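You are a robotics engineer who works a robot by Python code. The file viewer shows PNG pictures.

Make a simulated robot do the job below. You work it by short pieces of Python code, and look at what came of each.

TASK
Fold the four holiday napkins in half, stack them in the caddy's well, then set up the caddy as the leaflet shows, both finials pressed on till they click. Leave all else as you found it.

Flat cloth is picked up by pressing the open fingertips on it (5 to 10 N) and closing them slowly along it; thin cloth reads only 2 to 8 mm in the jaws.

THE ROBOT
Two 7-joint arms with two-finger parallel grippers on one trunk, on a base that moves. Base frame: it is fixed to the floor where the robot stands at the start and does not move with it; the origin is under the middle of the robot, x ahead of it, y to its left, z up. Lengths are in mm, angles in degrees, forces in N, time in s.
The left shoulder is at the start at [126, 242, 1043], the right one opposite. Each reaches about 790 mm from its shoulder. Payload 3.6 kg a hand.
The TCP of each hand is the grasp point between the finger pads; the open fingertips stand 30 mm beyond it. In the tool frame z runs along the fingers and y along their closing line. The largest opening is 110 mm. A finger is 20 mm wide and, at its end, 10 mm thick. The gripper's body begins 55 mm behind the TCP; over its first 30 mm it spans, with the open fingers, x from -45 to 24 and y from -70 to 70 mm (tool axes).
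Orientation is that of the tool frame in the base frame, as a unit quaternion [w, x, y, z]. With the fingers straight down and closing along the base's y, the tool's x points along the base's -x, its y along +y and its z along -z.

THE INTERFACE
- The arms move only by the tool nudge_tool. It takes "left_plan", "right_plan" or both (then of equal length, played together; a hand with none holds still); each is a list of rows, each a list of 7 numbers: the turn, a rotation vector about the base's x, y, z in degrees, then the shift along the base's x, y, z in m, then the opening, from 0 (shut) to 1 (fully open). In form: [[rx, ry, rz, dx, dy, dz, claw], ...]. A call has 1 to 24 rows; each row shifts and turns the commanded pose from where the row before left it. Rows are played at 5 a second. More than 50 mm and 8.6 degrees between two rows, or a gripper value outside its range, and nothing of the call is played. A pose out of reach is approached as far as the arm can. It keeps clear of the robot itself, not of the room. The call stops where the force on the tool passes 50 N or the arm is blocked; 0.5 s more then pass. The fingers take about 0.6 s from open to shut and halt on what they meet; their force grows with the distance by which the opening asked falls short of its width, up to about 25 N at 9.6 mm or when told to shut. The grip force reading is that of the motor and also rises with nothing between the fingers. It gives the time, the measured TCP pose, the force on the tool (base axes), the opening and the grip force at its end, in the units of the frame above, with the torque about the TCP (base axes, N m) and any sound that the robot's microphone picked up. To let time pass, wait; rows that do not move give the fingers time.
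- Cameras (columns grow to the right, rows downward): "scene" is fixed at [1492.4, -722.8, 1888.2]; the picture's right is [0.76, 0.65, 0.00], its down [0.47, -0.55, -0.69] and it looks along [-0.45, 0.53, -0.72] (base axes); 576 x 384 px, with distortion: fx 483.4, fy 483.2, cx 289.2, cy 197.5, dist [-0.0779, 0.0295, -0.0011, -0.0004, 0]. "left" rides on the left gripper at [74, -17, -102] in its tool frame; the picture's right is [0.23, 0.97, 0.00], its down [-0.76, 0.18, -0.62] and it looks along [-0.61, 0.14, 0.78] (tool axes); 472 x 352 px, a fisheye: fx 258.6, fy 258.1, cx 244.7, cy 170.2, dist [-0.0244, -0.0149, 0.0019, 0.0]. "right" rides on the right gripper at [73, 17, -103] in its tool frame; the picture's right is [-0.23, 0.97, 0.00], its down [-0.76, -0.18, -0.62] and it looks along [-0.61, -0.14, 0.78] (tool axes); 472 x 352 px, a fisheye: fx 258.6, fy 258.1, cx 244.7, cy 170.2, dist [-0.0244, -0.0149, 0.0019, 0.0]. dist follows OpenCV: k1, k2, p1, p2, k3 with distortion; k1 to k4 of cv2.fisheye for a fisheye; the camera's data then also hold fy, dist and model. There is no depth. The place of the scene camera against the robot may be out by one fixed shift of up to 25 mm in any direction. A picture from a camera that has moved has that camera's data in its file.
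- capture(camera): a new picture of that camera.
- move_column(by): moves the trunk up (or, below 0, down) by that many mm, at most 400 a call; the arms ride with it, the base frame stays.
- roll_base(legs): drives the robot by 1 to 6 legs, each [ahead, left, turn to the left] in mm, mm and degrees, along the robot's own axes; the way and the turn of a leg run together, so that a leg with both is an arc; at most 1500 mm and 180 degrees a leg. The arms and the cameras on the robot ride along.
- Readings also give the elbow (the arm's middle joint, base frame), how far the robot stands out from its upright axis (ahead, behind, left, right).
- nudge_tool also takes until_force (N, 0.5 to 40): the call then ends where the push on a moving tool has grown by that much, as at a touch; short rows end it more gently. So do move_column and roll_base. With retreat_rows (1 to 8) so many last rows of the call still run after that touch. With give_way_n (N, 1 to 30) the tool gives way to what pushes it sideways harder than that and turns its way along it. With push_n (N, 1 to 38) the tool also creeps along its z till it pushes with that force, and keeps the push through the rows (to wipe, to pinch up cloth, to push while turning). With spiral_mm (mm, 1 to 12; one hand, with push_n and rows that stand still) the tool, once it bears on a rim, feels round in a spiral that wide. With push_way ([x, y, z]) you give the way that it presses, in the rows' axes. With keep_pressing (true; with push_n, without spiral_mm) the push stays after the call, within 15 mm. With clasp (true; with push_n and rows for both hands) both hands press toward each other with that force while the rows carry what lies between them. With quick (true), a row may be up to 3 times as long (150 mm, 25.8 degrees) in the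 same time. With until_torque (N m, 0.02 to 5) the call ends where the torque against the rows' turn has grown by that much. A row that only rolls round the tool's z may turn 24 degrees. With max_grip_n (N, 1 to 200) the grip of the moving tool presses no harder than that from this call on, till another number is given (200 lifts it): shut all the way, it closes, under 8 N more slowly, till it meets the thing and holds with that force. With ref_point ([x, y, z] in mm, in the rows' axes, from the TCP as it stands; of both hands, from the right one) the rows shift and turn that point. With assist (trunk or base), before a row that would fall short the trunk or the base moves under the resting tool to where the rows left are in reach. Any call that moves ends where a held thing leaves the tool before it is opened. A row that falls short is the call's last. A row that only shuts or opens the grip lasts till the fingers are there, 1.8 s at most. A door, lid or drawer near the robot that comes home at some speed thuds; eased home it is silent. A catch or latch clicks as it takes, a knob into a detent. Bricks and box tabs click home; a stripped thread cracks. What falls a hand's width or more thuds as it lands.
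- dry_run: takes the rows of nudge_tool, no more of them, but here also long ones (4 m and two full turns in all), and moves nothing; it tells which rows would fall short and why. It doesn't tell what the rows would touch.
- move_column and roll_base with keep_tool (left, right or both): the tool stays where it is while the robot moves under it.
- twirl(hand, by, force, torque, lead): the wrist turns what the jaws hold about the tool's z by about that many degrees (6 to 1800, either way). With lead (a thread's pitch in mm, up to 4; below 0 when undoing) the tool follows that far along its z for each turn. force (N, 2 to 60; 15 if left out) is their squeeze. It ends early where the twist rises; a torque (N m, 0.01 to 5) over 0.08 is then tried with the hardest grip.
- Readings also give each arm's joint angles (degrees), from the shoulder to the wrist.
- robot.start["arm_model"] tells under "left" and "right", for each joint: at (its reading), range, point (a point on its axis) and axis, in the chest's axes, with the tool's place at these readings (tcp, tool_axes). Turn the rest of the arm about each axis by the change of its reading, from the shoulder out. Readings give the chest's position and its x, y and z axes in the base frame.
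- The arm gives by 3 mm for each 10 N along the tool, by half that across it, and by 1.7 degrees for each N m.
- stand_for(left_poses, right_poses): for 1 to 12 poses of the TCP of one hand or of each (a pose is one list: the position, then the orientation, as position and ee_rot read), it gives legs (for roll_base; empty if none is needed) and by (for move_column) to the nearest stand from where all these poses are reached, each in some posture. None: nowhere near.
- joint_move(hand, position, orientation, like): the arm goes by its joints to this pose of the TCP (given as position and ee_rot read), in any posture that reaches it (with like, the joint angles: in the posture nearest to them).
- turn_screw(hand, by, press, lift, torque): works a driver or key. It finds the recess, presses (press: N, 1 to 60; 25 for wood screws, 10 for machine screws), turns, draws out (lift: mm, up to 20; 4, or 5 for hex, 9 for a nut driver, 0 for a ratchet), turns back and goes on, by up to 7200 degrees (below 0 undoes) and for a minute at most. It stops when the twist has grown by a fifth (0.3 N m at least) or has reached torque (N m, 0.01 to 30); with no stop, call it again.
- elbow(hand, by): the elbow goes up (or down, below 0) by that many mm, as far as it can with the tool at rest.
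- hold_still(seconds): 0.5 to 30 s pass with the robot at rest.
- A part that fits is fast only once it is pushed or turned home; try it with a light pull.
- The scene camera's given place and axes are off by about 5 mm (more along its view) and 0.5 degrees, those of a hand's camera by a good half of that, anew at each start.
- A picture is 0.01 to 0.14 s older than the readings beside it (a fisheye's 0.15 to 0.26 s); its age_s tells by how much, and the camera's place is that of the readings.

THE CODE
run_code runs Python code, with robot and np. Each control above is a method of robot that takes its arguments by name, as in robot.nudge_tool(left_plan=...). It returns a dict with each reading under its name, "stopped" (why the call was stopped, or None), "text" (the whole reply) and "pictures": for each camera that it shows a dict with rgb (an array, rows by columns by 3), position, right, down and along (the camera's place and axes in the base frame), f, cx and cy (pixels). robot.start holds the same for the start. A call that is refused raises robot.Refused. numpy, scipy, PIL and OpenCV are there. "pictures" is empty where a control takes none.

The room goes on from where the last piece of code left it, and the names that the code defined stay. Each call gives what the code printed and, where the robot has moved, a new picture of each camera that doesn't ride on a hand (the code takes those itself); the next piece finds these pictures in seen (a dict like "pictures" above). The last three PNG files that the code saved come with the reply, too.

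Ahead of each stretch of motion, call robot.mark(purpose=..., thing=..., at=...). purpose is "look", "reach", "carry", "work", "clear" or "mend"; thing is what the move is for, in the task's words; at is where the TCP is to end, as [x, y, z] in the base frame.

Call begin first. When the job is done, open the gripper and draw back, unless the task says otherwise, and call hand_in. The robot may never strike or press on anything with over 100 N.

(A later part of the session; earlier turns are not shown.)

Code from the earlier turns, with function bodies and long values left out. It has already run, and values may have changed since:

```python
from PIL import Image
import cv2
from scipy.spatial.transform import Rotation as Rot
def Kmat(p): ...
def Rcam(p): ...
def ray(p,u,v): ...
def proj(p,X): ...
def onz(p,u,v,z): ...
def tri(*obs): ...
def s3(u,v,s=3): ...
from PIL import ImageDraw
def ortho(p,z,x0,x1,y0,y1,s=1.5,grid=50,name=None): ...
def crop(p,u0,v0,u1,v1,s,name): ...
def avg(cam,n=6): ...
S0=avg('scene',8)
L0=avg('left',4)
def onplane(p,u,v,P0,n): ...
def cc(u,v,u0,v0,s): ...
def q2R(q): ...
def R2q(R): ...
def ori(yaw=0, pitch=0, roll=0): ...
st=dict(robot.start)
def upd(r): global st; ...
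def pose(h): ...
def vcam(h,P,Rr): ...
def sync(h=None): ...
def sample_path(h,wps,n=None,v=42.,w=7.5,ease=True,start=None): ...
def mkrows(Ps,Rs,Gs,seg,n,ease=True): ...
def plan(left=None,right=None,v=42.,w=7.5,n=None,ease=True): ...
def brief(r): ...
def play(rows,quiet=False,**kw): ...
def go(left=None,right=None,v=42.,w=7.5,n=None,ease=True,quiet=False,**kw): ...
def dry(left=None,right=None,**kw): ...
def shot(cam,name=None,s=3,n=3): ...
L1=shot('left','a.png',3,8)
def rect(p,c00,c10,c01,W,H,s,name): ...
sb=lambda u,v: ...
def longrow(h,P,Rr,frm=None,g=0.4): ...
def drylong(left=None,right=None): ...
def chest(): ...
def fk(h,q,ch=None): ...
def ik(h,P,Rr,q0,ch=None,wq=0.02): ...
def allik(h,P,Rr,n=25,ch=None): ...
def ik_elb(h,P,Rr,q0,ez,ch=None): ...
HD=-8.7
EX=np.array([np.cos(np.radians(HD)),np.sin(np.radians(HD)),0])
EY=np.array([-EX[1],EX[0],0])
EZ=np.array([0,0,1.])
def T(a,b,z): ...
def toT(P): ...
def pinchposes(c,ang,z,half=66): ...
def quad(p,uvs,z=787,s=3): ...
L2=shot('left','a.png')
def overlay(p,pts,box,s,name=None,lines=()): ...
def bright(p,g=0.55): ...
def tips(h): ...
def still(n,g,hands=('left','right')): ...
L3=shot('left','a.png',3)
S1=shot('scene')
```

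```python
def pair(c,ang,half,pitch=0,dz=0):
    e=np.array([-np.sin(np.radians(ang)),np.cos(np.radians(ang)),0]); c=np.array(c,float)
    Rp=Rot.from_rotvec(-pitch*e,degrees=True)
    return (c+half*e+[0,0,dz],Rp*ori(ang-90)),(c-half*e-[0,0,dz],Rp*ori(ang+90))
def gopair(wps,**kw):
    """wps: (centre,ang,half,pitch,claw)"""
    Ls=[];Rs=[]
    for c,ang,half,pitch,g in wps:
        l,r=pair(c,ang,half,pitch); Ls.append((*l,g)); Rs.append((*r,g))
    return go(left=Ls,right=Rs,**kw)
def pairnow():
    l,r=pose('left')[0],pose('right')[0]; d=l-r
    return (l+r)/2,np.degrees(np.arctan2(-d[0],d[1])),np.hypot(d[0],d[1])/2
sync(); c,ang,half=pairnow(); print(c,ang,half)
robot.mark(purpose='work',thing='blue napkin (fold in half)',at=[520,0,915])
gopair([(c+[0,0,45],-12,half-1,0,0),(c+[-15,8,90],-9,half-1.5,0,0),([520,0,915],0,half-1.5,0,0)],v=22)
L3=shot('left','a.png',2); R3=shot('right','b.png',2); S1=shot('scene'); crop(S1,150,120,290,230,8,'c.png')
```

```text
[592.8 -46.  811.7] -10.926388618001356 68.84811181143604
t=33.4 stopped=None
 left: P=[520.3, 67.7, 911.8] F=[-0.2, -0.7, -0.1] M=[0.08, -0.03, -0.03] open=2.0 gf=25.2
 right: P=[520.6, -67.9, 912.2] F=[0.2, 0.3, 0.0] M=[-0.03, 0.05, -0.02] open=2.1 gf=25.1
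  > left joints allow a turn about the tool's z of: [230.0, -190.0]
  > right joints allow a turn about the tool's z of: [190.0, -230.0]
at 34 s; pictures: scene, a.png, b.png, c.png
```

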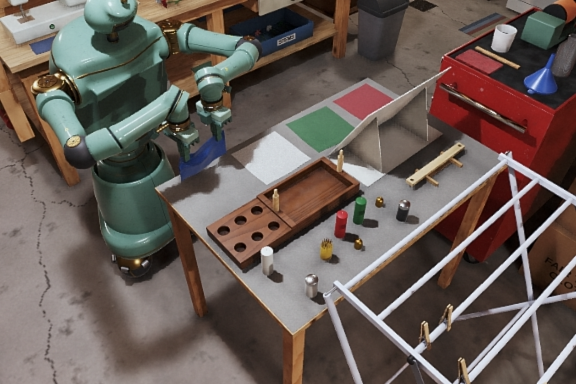

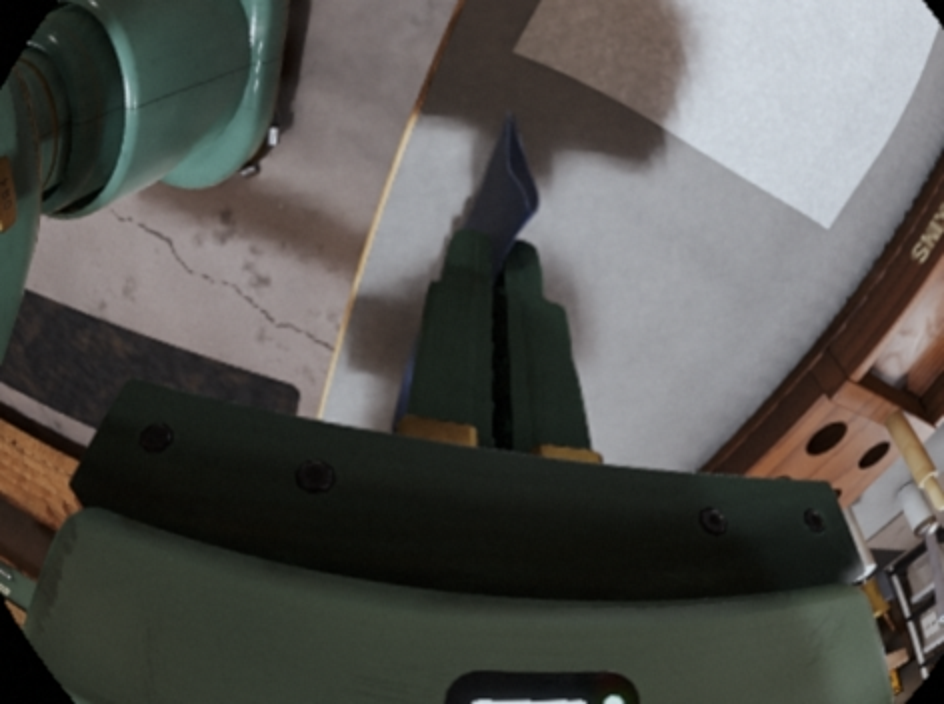

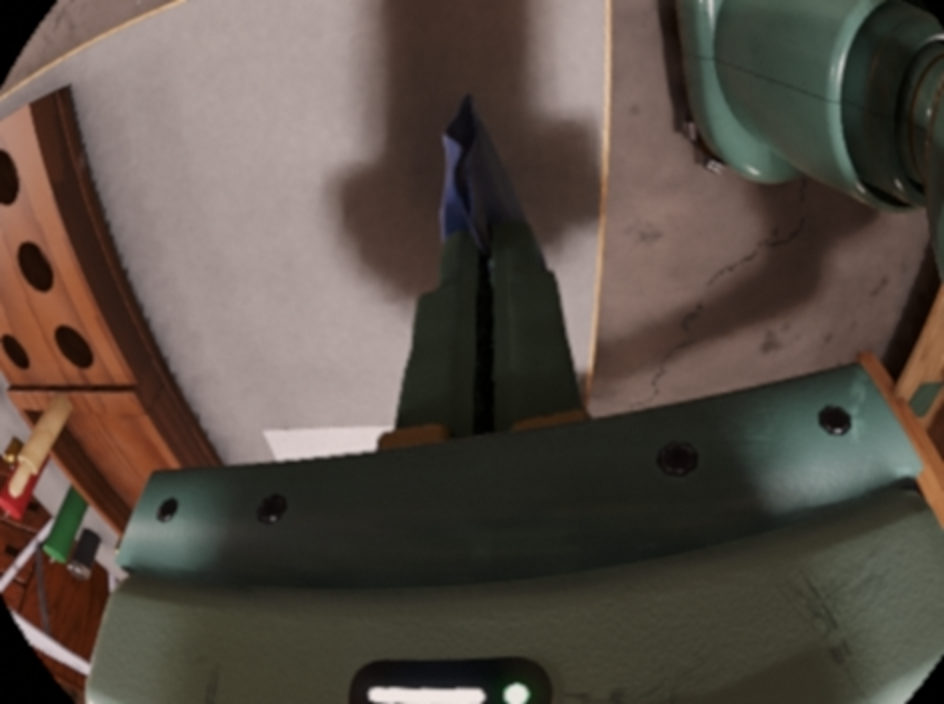

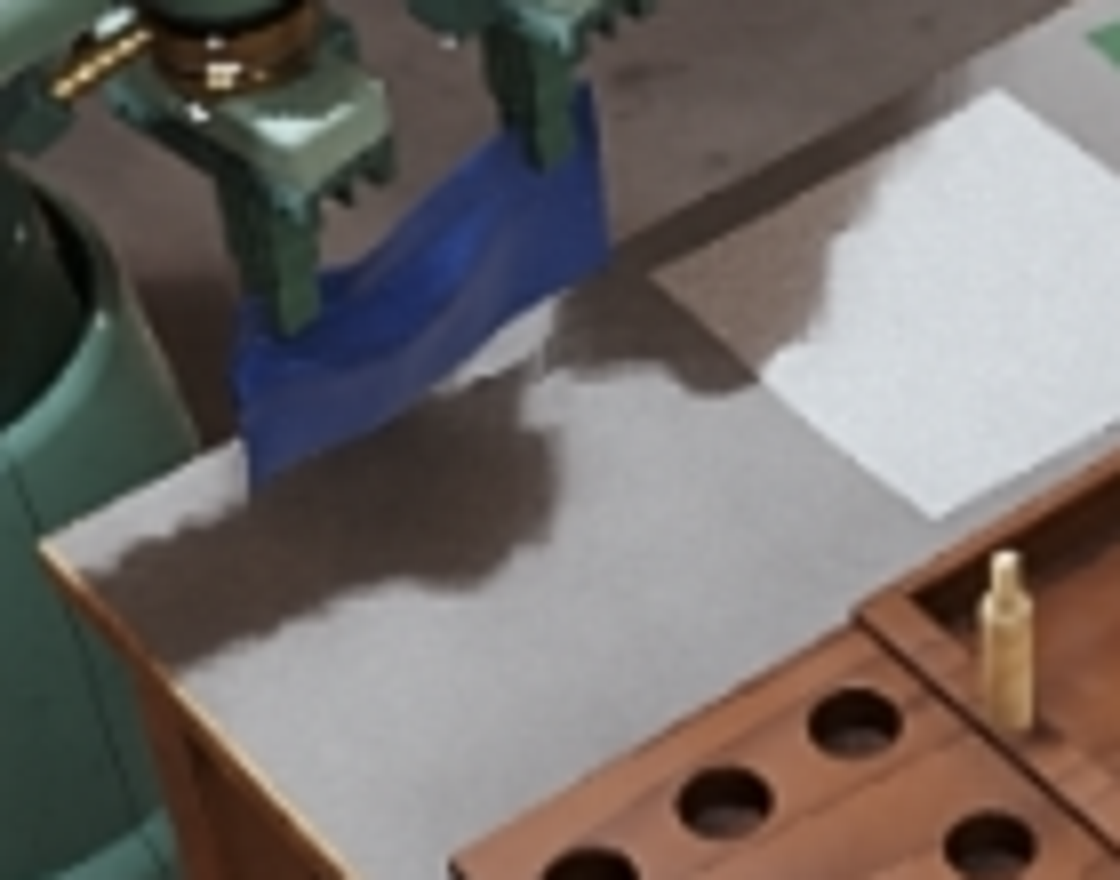

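```python
def base():
    x,y,h=st['robot x, y, heading']; return np.array([x,y,0.]),h
def drive(P,hd,arc=1.0,**kw):
    B,h=base(); d=Rot.from_euler('z',-(h+arc*(hd-h)/2),degrees=True).apply(np.array(P,float)-B)
    r=upd(robot.roll_base(legs=[[float(d[0]),float(d[1]),float(hd-h)]],**kw)); sync(); brief(r)
    print(' base',st['robot x, y, heading'],toT(base()[0]),'chest',st['chest position']); return r
robot.mark(purpose='carry',thing='blue napkin',at=T(708,252,912).tolist())
r=drive(T(188,252,0),HD,arc=0.6)
L4=shot('left','a.png',3); R4=shot('right','b.png',3); S1=shot('scene'); crop(S1,220,90,380,240,7,'c.png')
print(toT(pairnow()[0]),pairnow()[1:])
```

```text
t=38.4 stopped=None
 left: P=[751.4, 202.2, 911.8] F=[-0.3, -0.3, 0.4] M=[0.02, -0.04, 0.0] open=2.0 gf=24.8
 right: P=[731.0, 67.9, 912.3] F=[-0.1, 0.1, -0.1] M=[-0.02, 0.0, -0.01] open=2.1 gf=25.2
 base [227.1, 217.2, -9.0] [191.6 249.1   0. ] chest [333.4, 198.4, 1048.8]
[712.2 245.6 912. ] (np.float64(-8.637131415070746), np.float64(67.92026575330812))
at 39 s; pictures: scene, a.png, b.png, c.png
```

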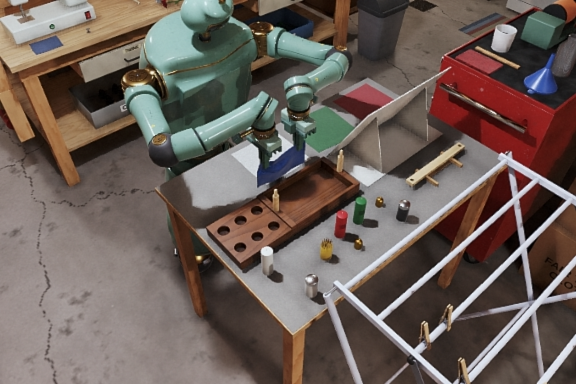

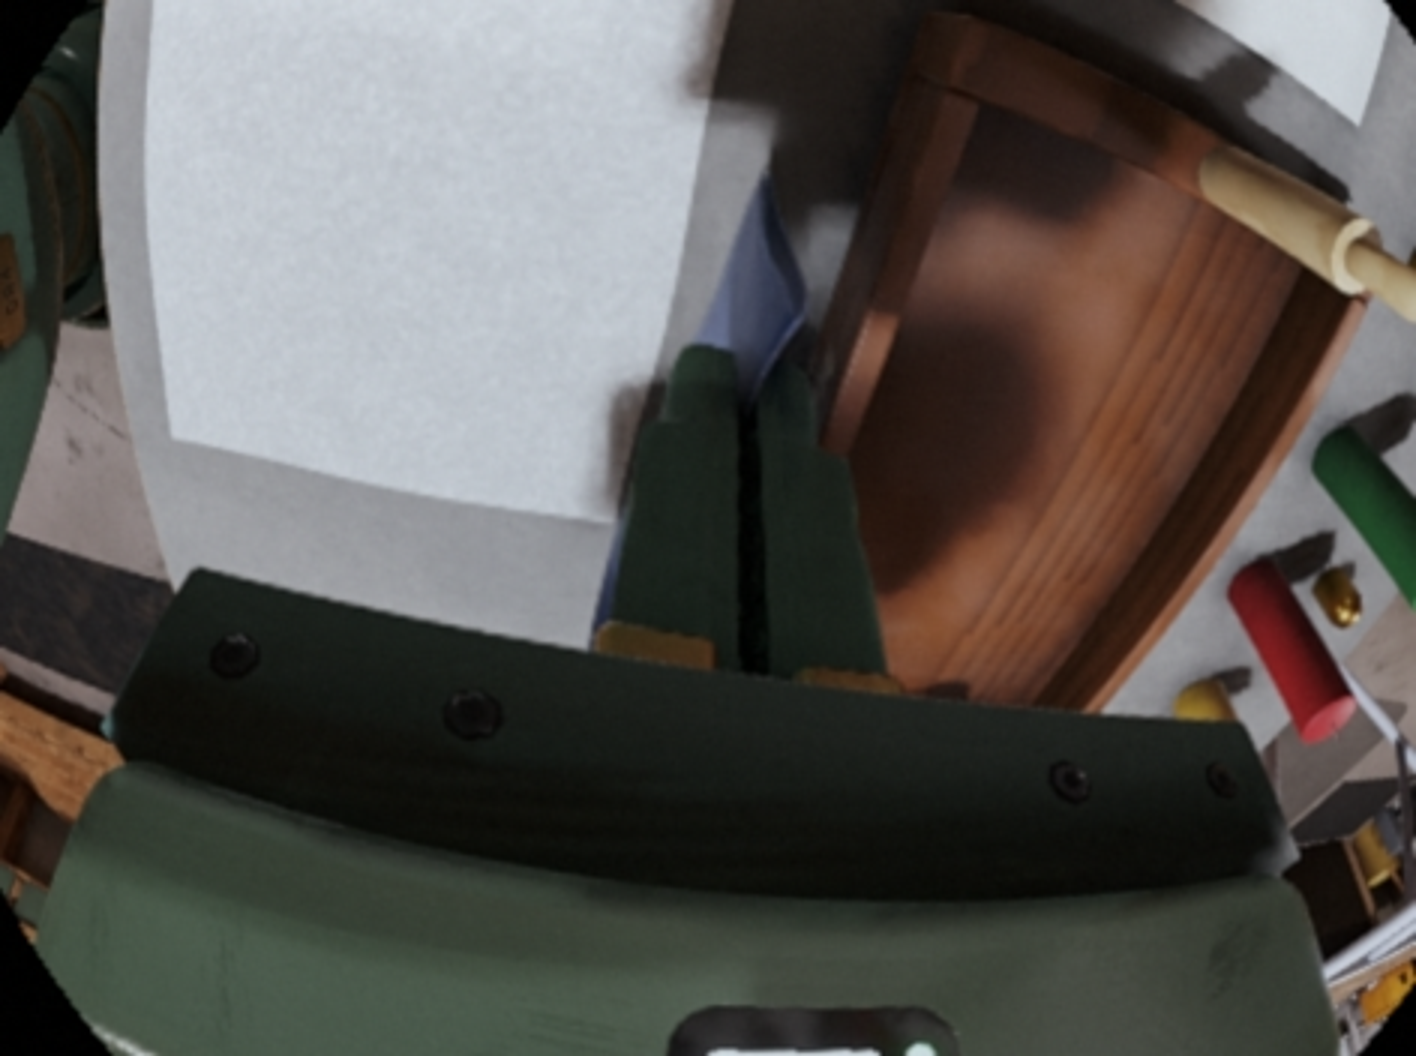

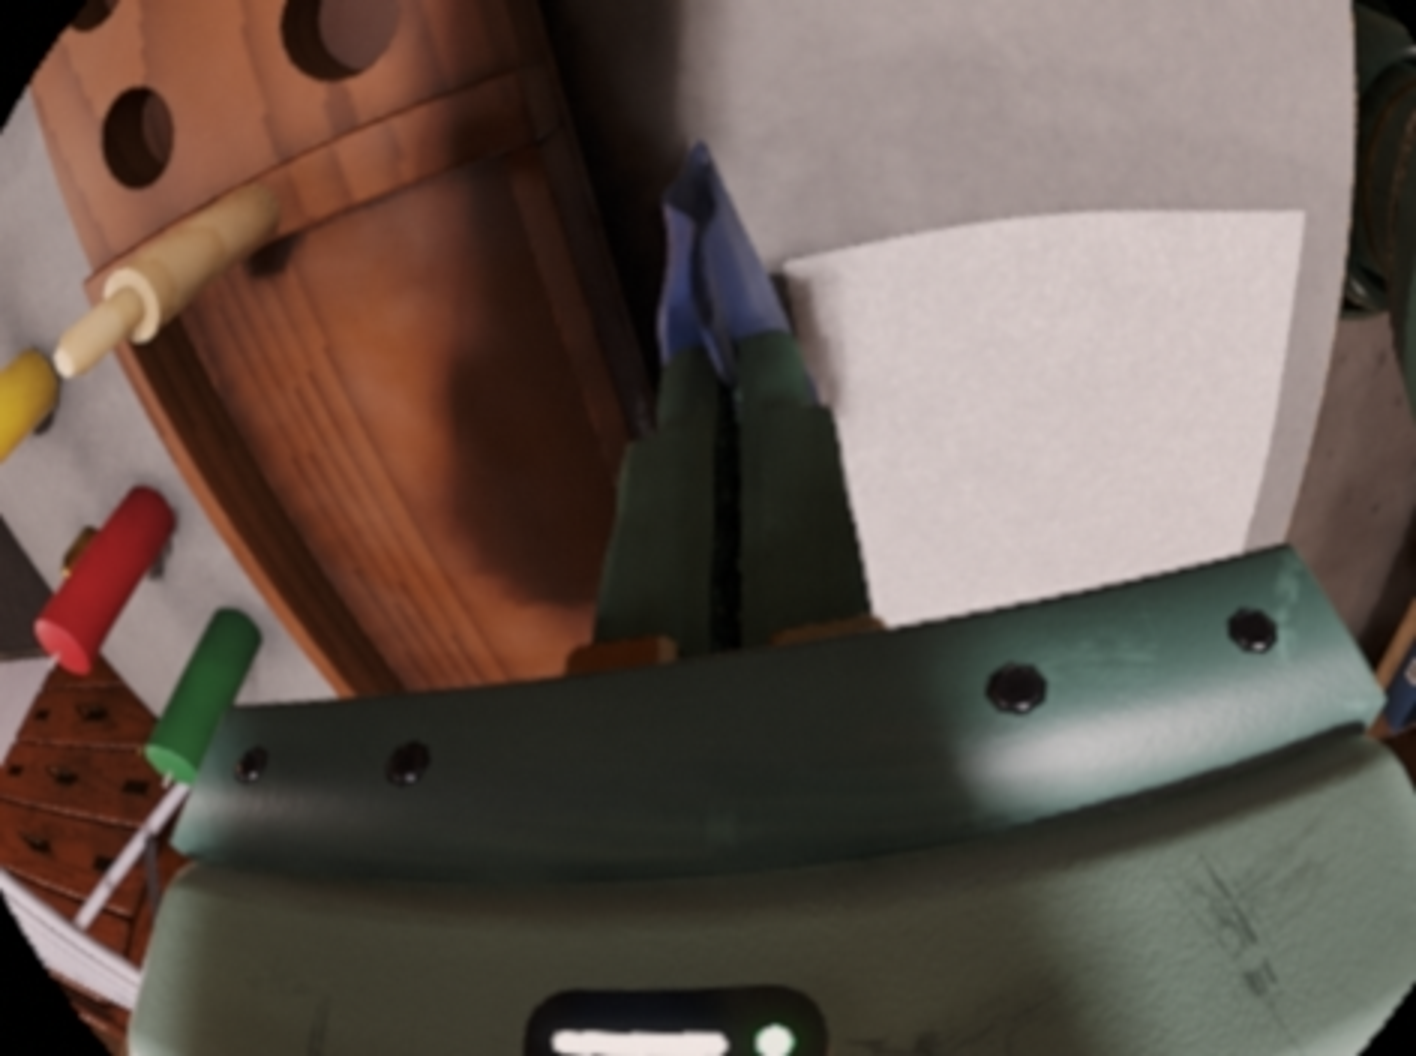

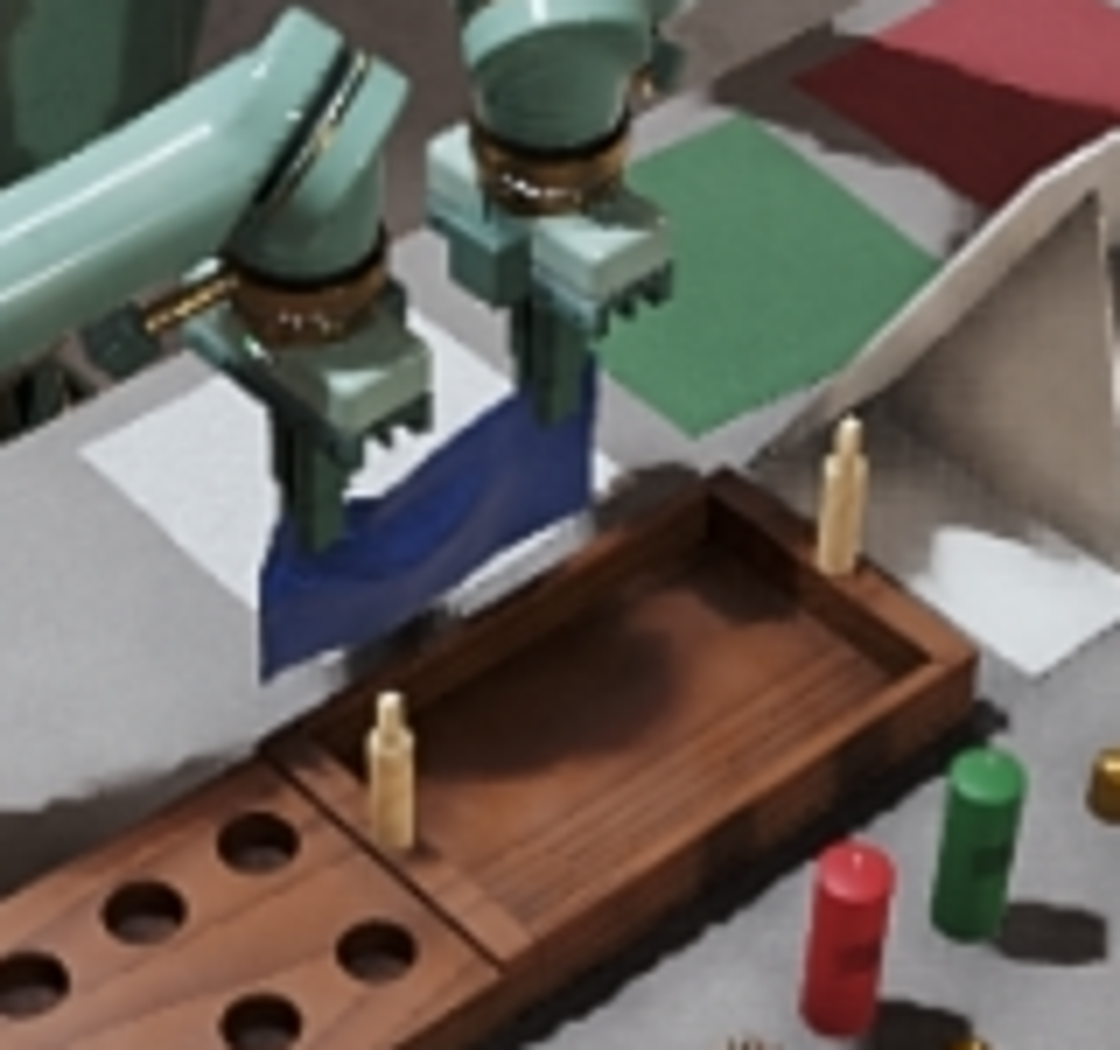

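```python
def orthoT(p,z,a0,a1,b0,b1,s=2.5,grid=20,name=None,g=0.7):
    A,B=np.meshgrid(np.arange(a1,a0,-1/s),np.arange(b1,b0,-1/s),indexing='ij')
    X=A[...,None]*EX+B[...,None]*EY+z*EZ
    uv=proj(p,X).astype(np.float32)
    im=Image.fromarray(cv2.remap(bright(p,g)['rgb'],uv[...,0],uv[...,1],cv2.INTER_CUBIC)); d=ImageDraw.Draw(im,'RGBA')
    if grid:
        for x in np.arange(np.ceil(a0/grid)*grid,a1,grid):
            d.line([(0,(a1-x)*s),(im.width,(a1-x)*s)],fill=(255,255,0,50)); d.text((2,(a1-x)*s),str(int(x)),fill=(255,255,0,255))
        for y in np.arange(np.ceil(b0/grid)*grid,b1,grid):
            d.line([((b1-y)*s,0),((b1-y)*s,im.height)],fill=(255,255,0,50)); d.text(((b1-y)*s+2,2),str(int(y)),fill=(255,255,0,255))
    if name: im.save(name)
    return im
orthoT(L4,823,720,930,100,420,3.5,name='a.png'); orthoT(R4,823,720,930,40,360,3.5,name='b.png')
print('Rpost top',toT(tri((R4,*s3(64,361)),(L2,*s3(1420,487)))[0]), toT(tri((R4,*s3(64,361)),(S0,*sb(647,398)))[0]))
print('Rpost shoulder',tri((R4,*s3(131,305)),(L2,*s3(1377,447))),toT(tri((R4,*s3(131,305)),(L2,*s3(1377,447)))[0]))
print('Lpost shoulder',toT(tri((L4,*s3(1357,256)),(L1,*s3(298,297)))[0]))
print('well nl',toT(tri((L4,*s3(981,102)),(L1,*s3(288,135)))[0]),'caddy nl',toT(tri((L4,*s3(970,15)),(L1,*s3(322,127)))[0]))
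print('white nr',toT(tri((L4,*s3(171,437)),(L0,*s3(471,171)))[0]),toT(onz(L4,*s3(171,437),782)),toT(onz(R4,*s3(1304,211),782)))
```

```text
Rpost top [855.6 116.3 898.5] [828.4 113.4 917.2]
Rpost shoulder (array([856.9, -14.1, 874.3]), [0.2, 0.2]) [849.2 115.7 874.3]
Lpost shoulder [825.1 387.2 891.2]
well nl [753.8 376.9 834.1] caddy nl [745.8 397.4 833. ]
white nr [493.5 195.6 787.2] [488.7 193.  782. ] [498.1 192.9 782. ]
at 39 s; pictures: a.png, b.png
```

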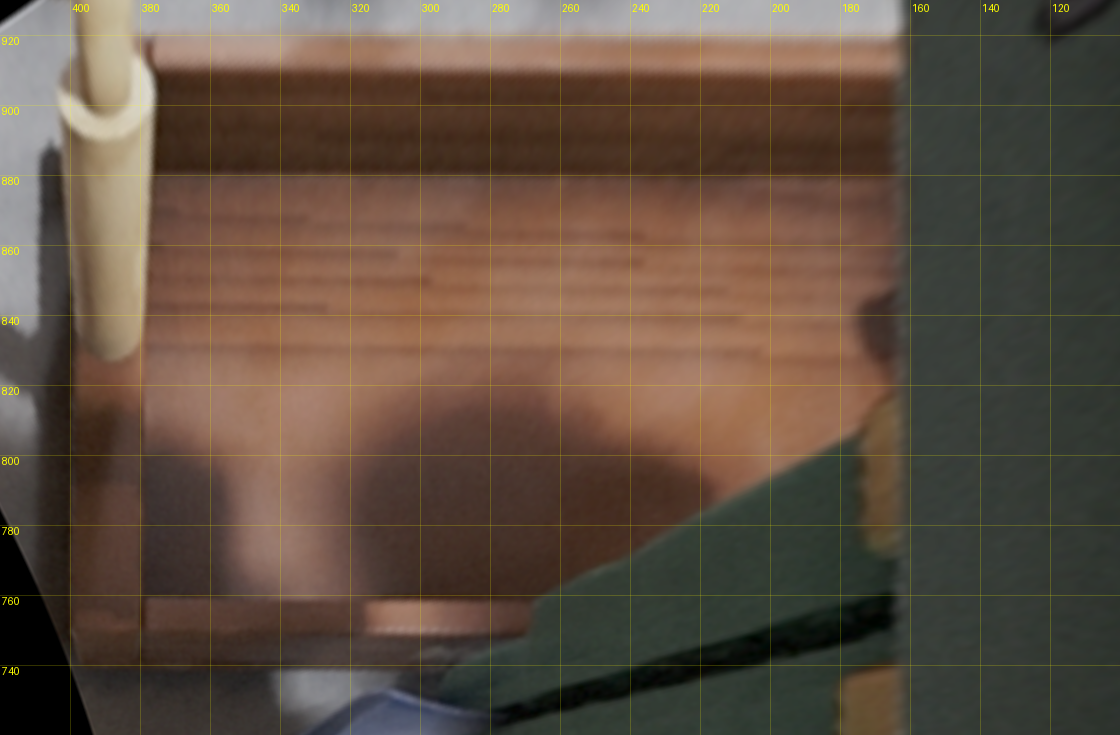

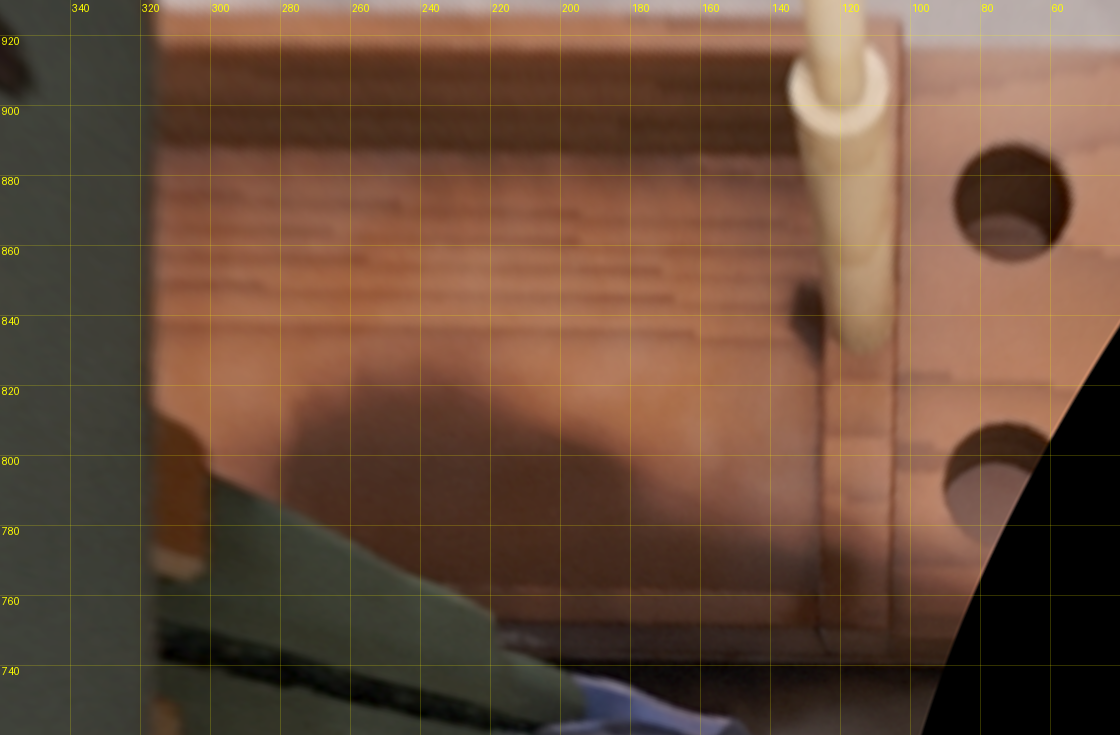

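```python
print(drylong(*[[pair(T(a,255,z),HD,68.5)[i] for a,z in((760,902),(835,852),(858,833),(872,850),(872,930))] for i in(0,1)]))
robot.mark(purpose='carry',thing='blue napkin',at=T(858,255,833).tolist())
gopair([(T(760,254,902),HD,69,0,0),(T(800,255,880),HD,69,0,0),(T(835,255,852),HD,69,0,0),(T(858,255,834),HD,69,0,0)],v=16,until_force=8)
L5=shot('left','a.png',2); R5=shot('right','b.png',2); S1=shot('scene'); crop(S1,240,120,380,240,8,'c.png')
print(toT(pairnow()[0]),pairnow()[1:])
```

```text
every row is in reach
t=46.2 stopped=None
 left: P=[896.3, 190.6, 834.4] F=[0.1, -0.6, 0.2] M=[0.02, 0.02, -0.01] open=2.0 gf=25.0
 right: P=[876.0, 54.1, 834.1] F=[-0.3, 0.1, 0.4] M=[0.05, -0.01, 0.0] open=2.1 gf=25.0
  > left joints allow a turn about the tool's z of: [170.0, -190.0]
  > right joints allow a turn about the tool's z of: [190.0, -170.0]
[857.4 255.  834.2] (np.float64(-8.458912400170538), np.float64(69.00061593927984))
at 46 s; pictures: scene, a.png, b.png, c.png
```

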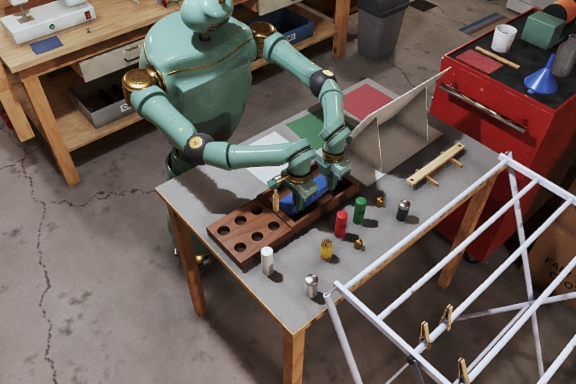

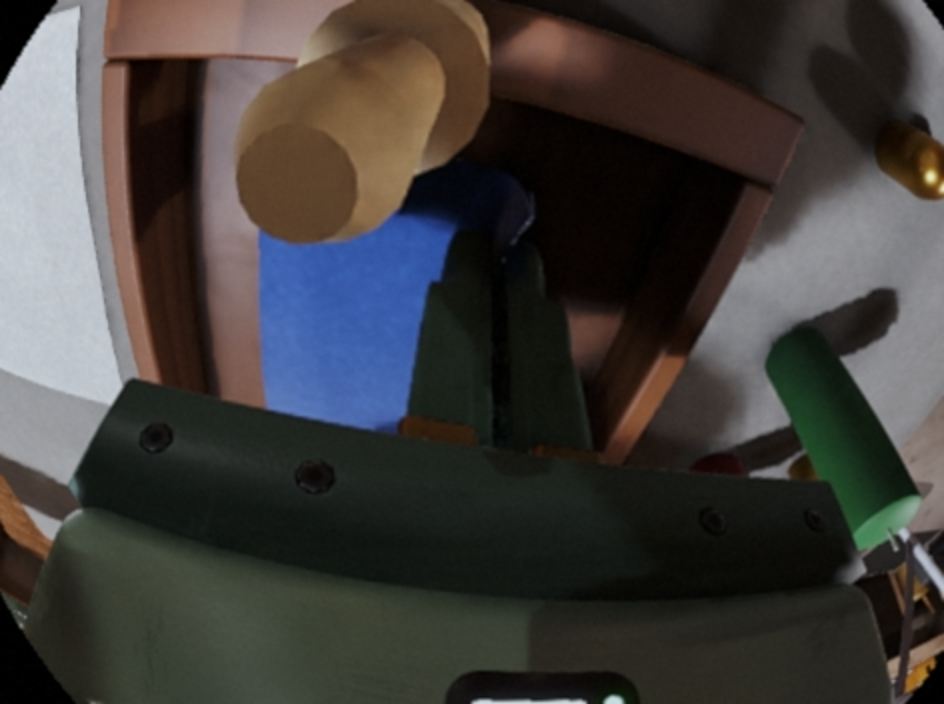

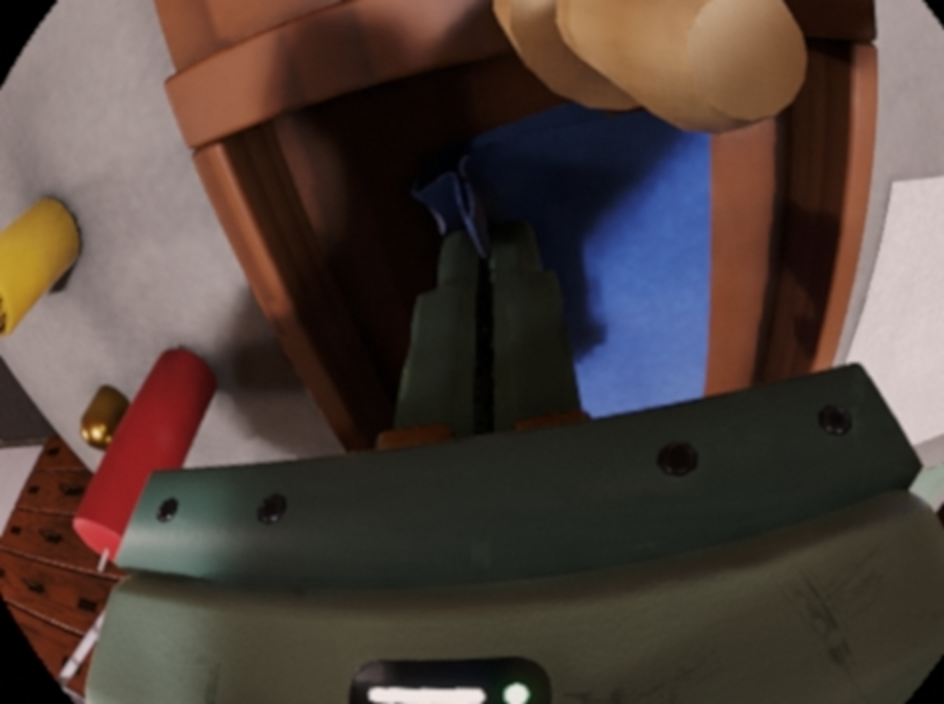

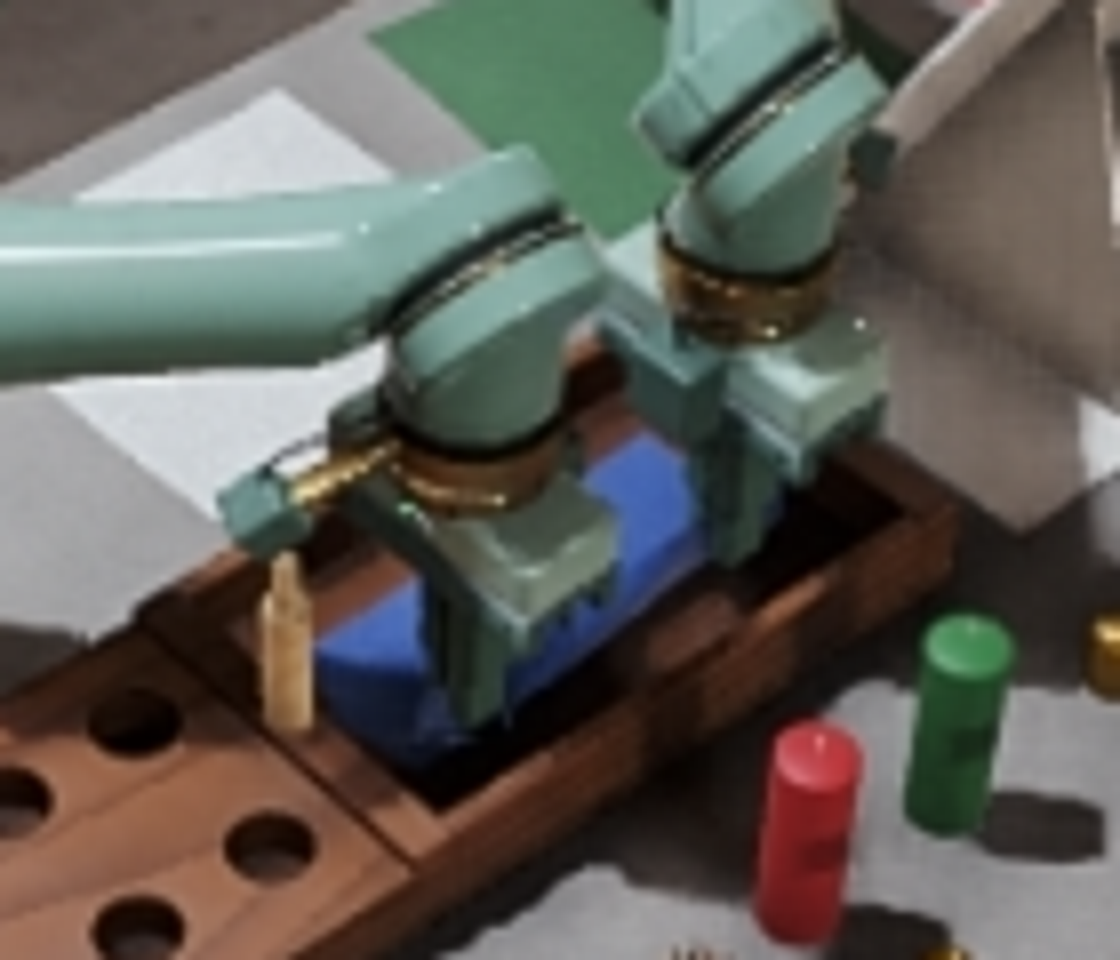

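```python
robot.mark(purpose='clear',thing='blue napkin',at=T(860,255,900).tolist())
gopair([(T(870,255,835),HD,69,0,0.3)],n=2,ease=False,quiet=True)
gopair([(T(872,255,865),HD,69,0,0.36),(T(850,258,925),HD,69,0,0.4)],v=30)
L5=shot('left','a.png',3); R5=shot('right','b.png',3); S1=shot('scene'); crop(S1,240,120,380,240,8,'c.png')
```

```text
t=49.4 stopped=None
 left: P=[889.8, 194.3, 926.0] F=[0.0, -0.9, 0.0] M=[0.11, 0.01, 0.0] open=43.5 gf=0.0
 right: P=[869.5, 57.9, 925.1] F=[-0.1, 0.0, 0.2] M=[0.0, 0.0, -0.01] open=43.2 gf=0.1
  > left joints allow a turn about the tool's z of: [190.0, -200.0]
  > right joints allow a turn about the tool's z of: [190.0, -190.0]
at 49 s; pictures: scene, a.png, b.png, c.png
```

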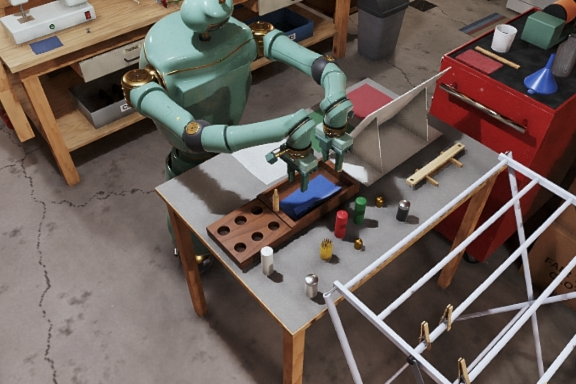

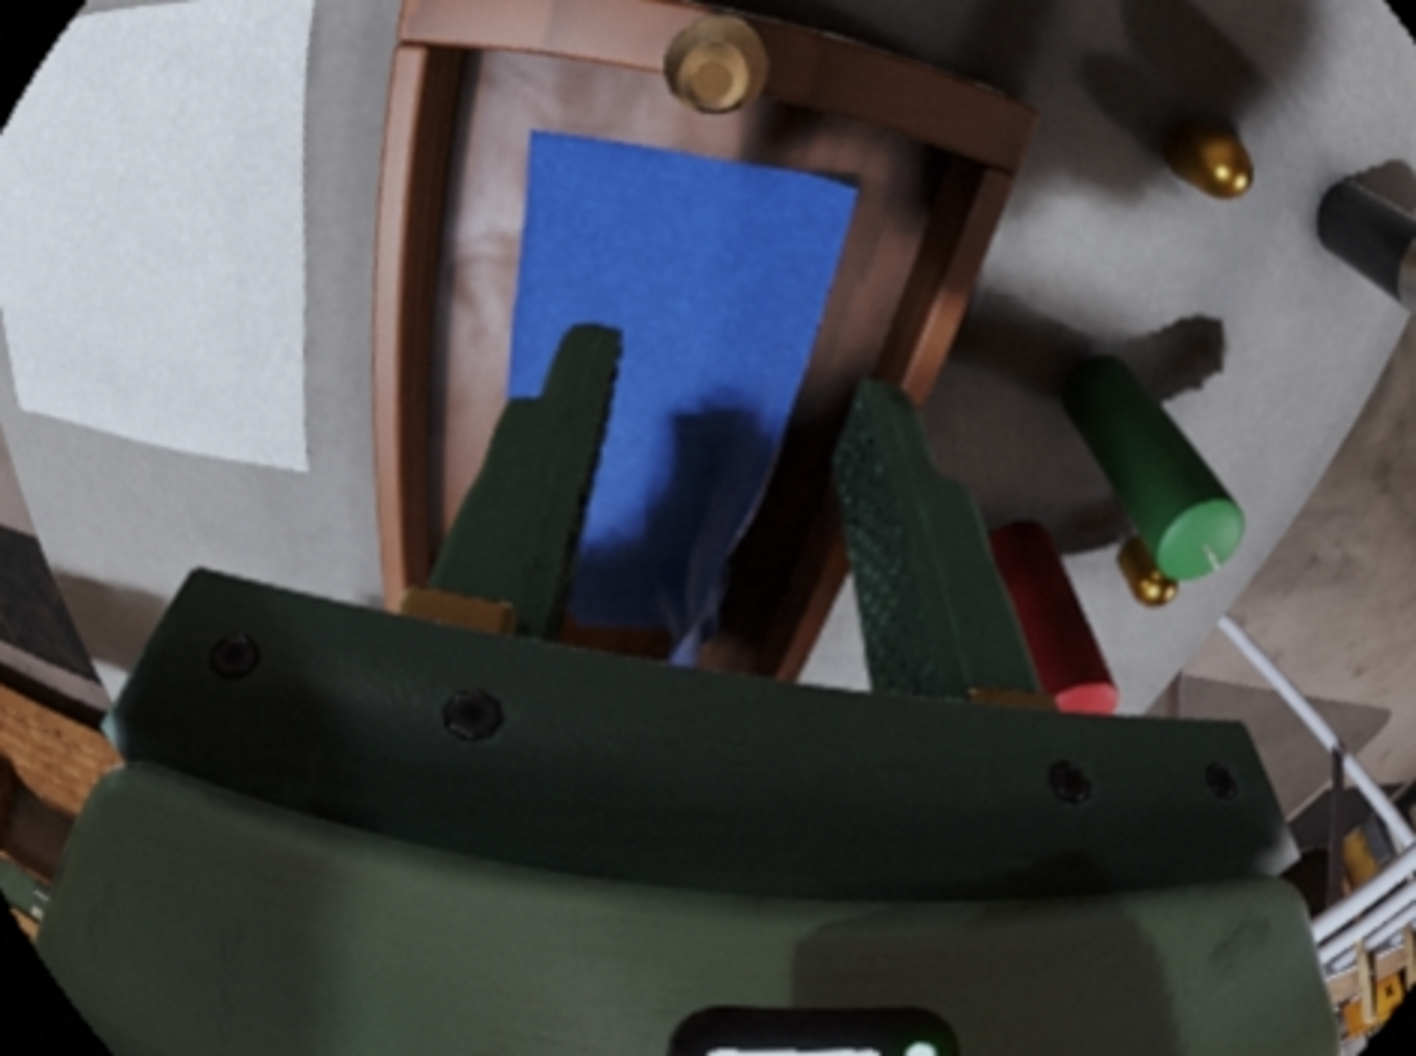

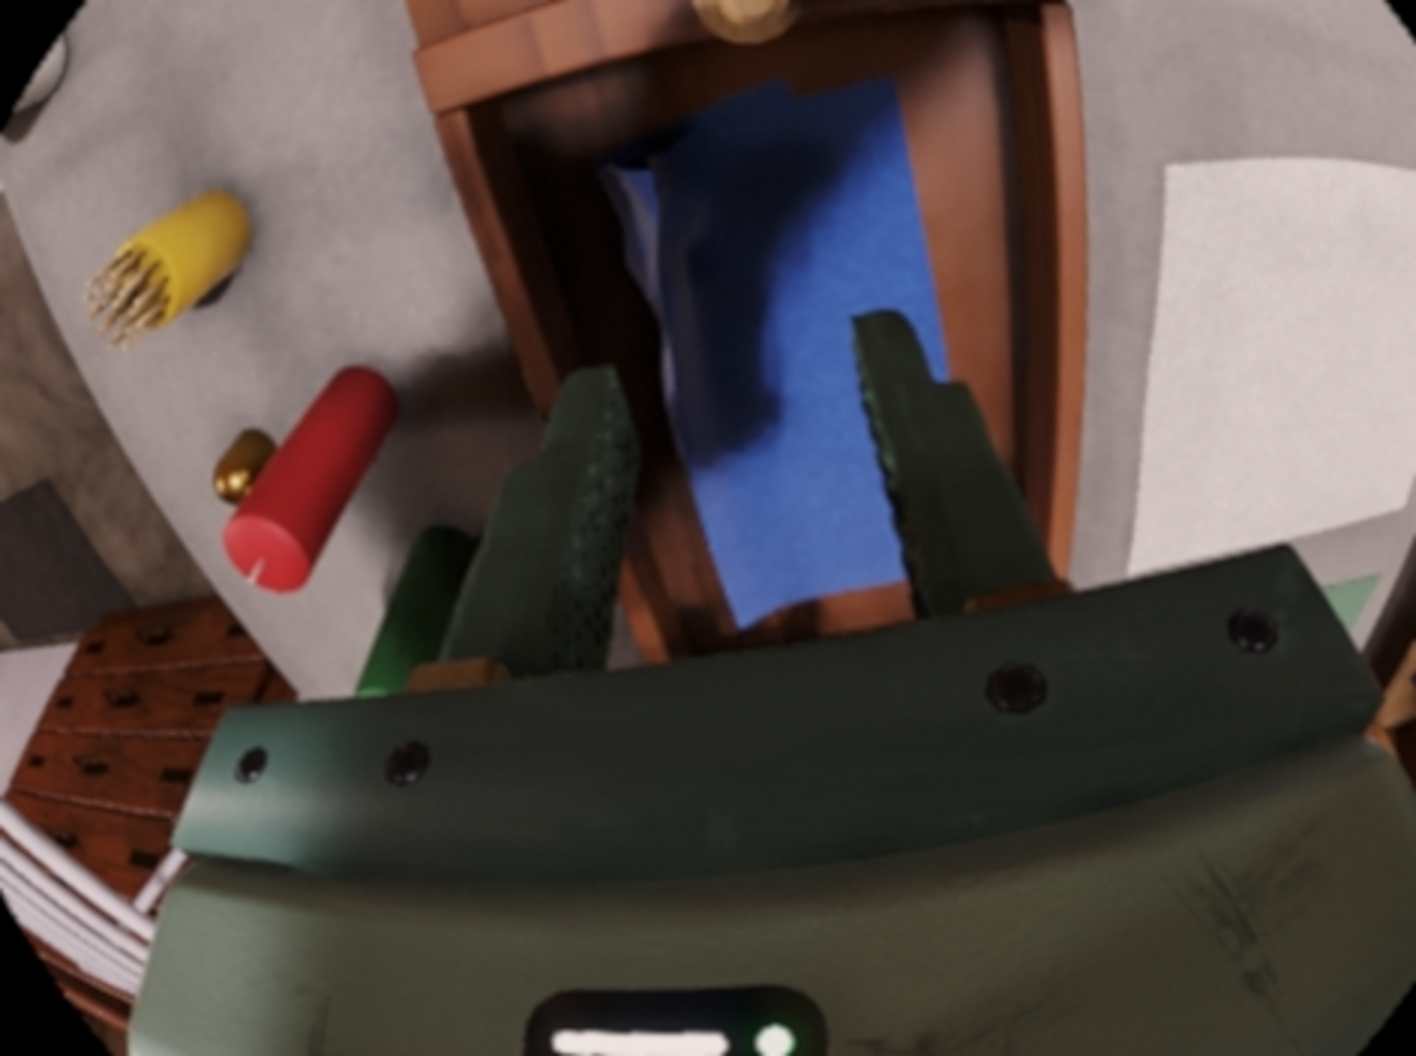

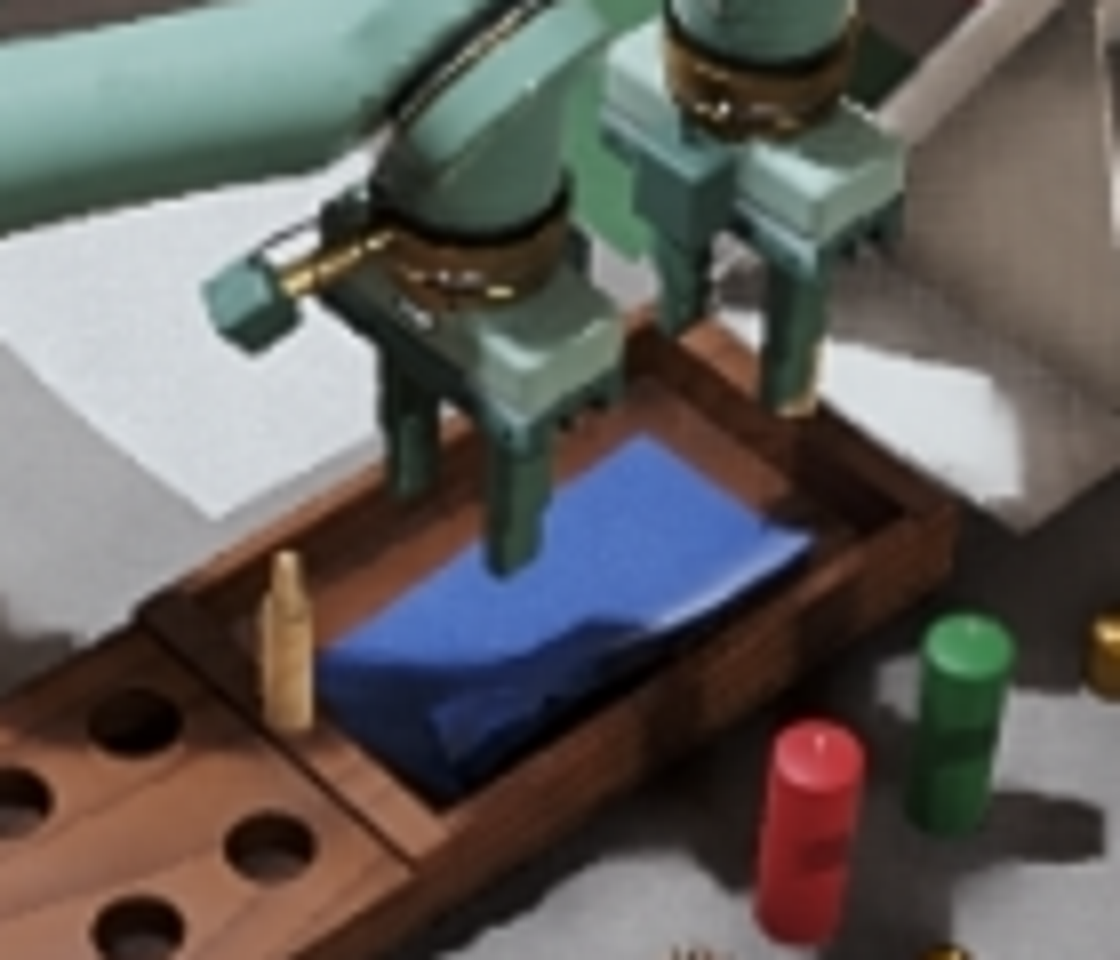

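```python
R5=shot('right',n=10); L5=shot('left',n=10); S1=shot('scene',n=10)
crop(bright(R5,0.45),180,10,330,170,7,'a.png')
orthoT(R5,795,740,930,110,380,4,name='b.png',g=0.5)
crop(bright(S1,0.5),272,170,345,225,16,'c.png')
```

```text
at 49 s; pictures: a.png, b.png, c.png
```

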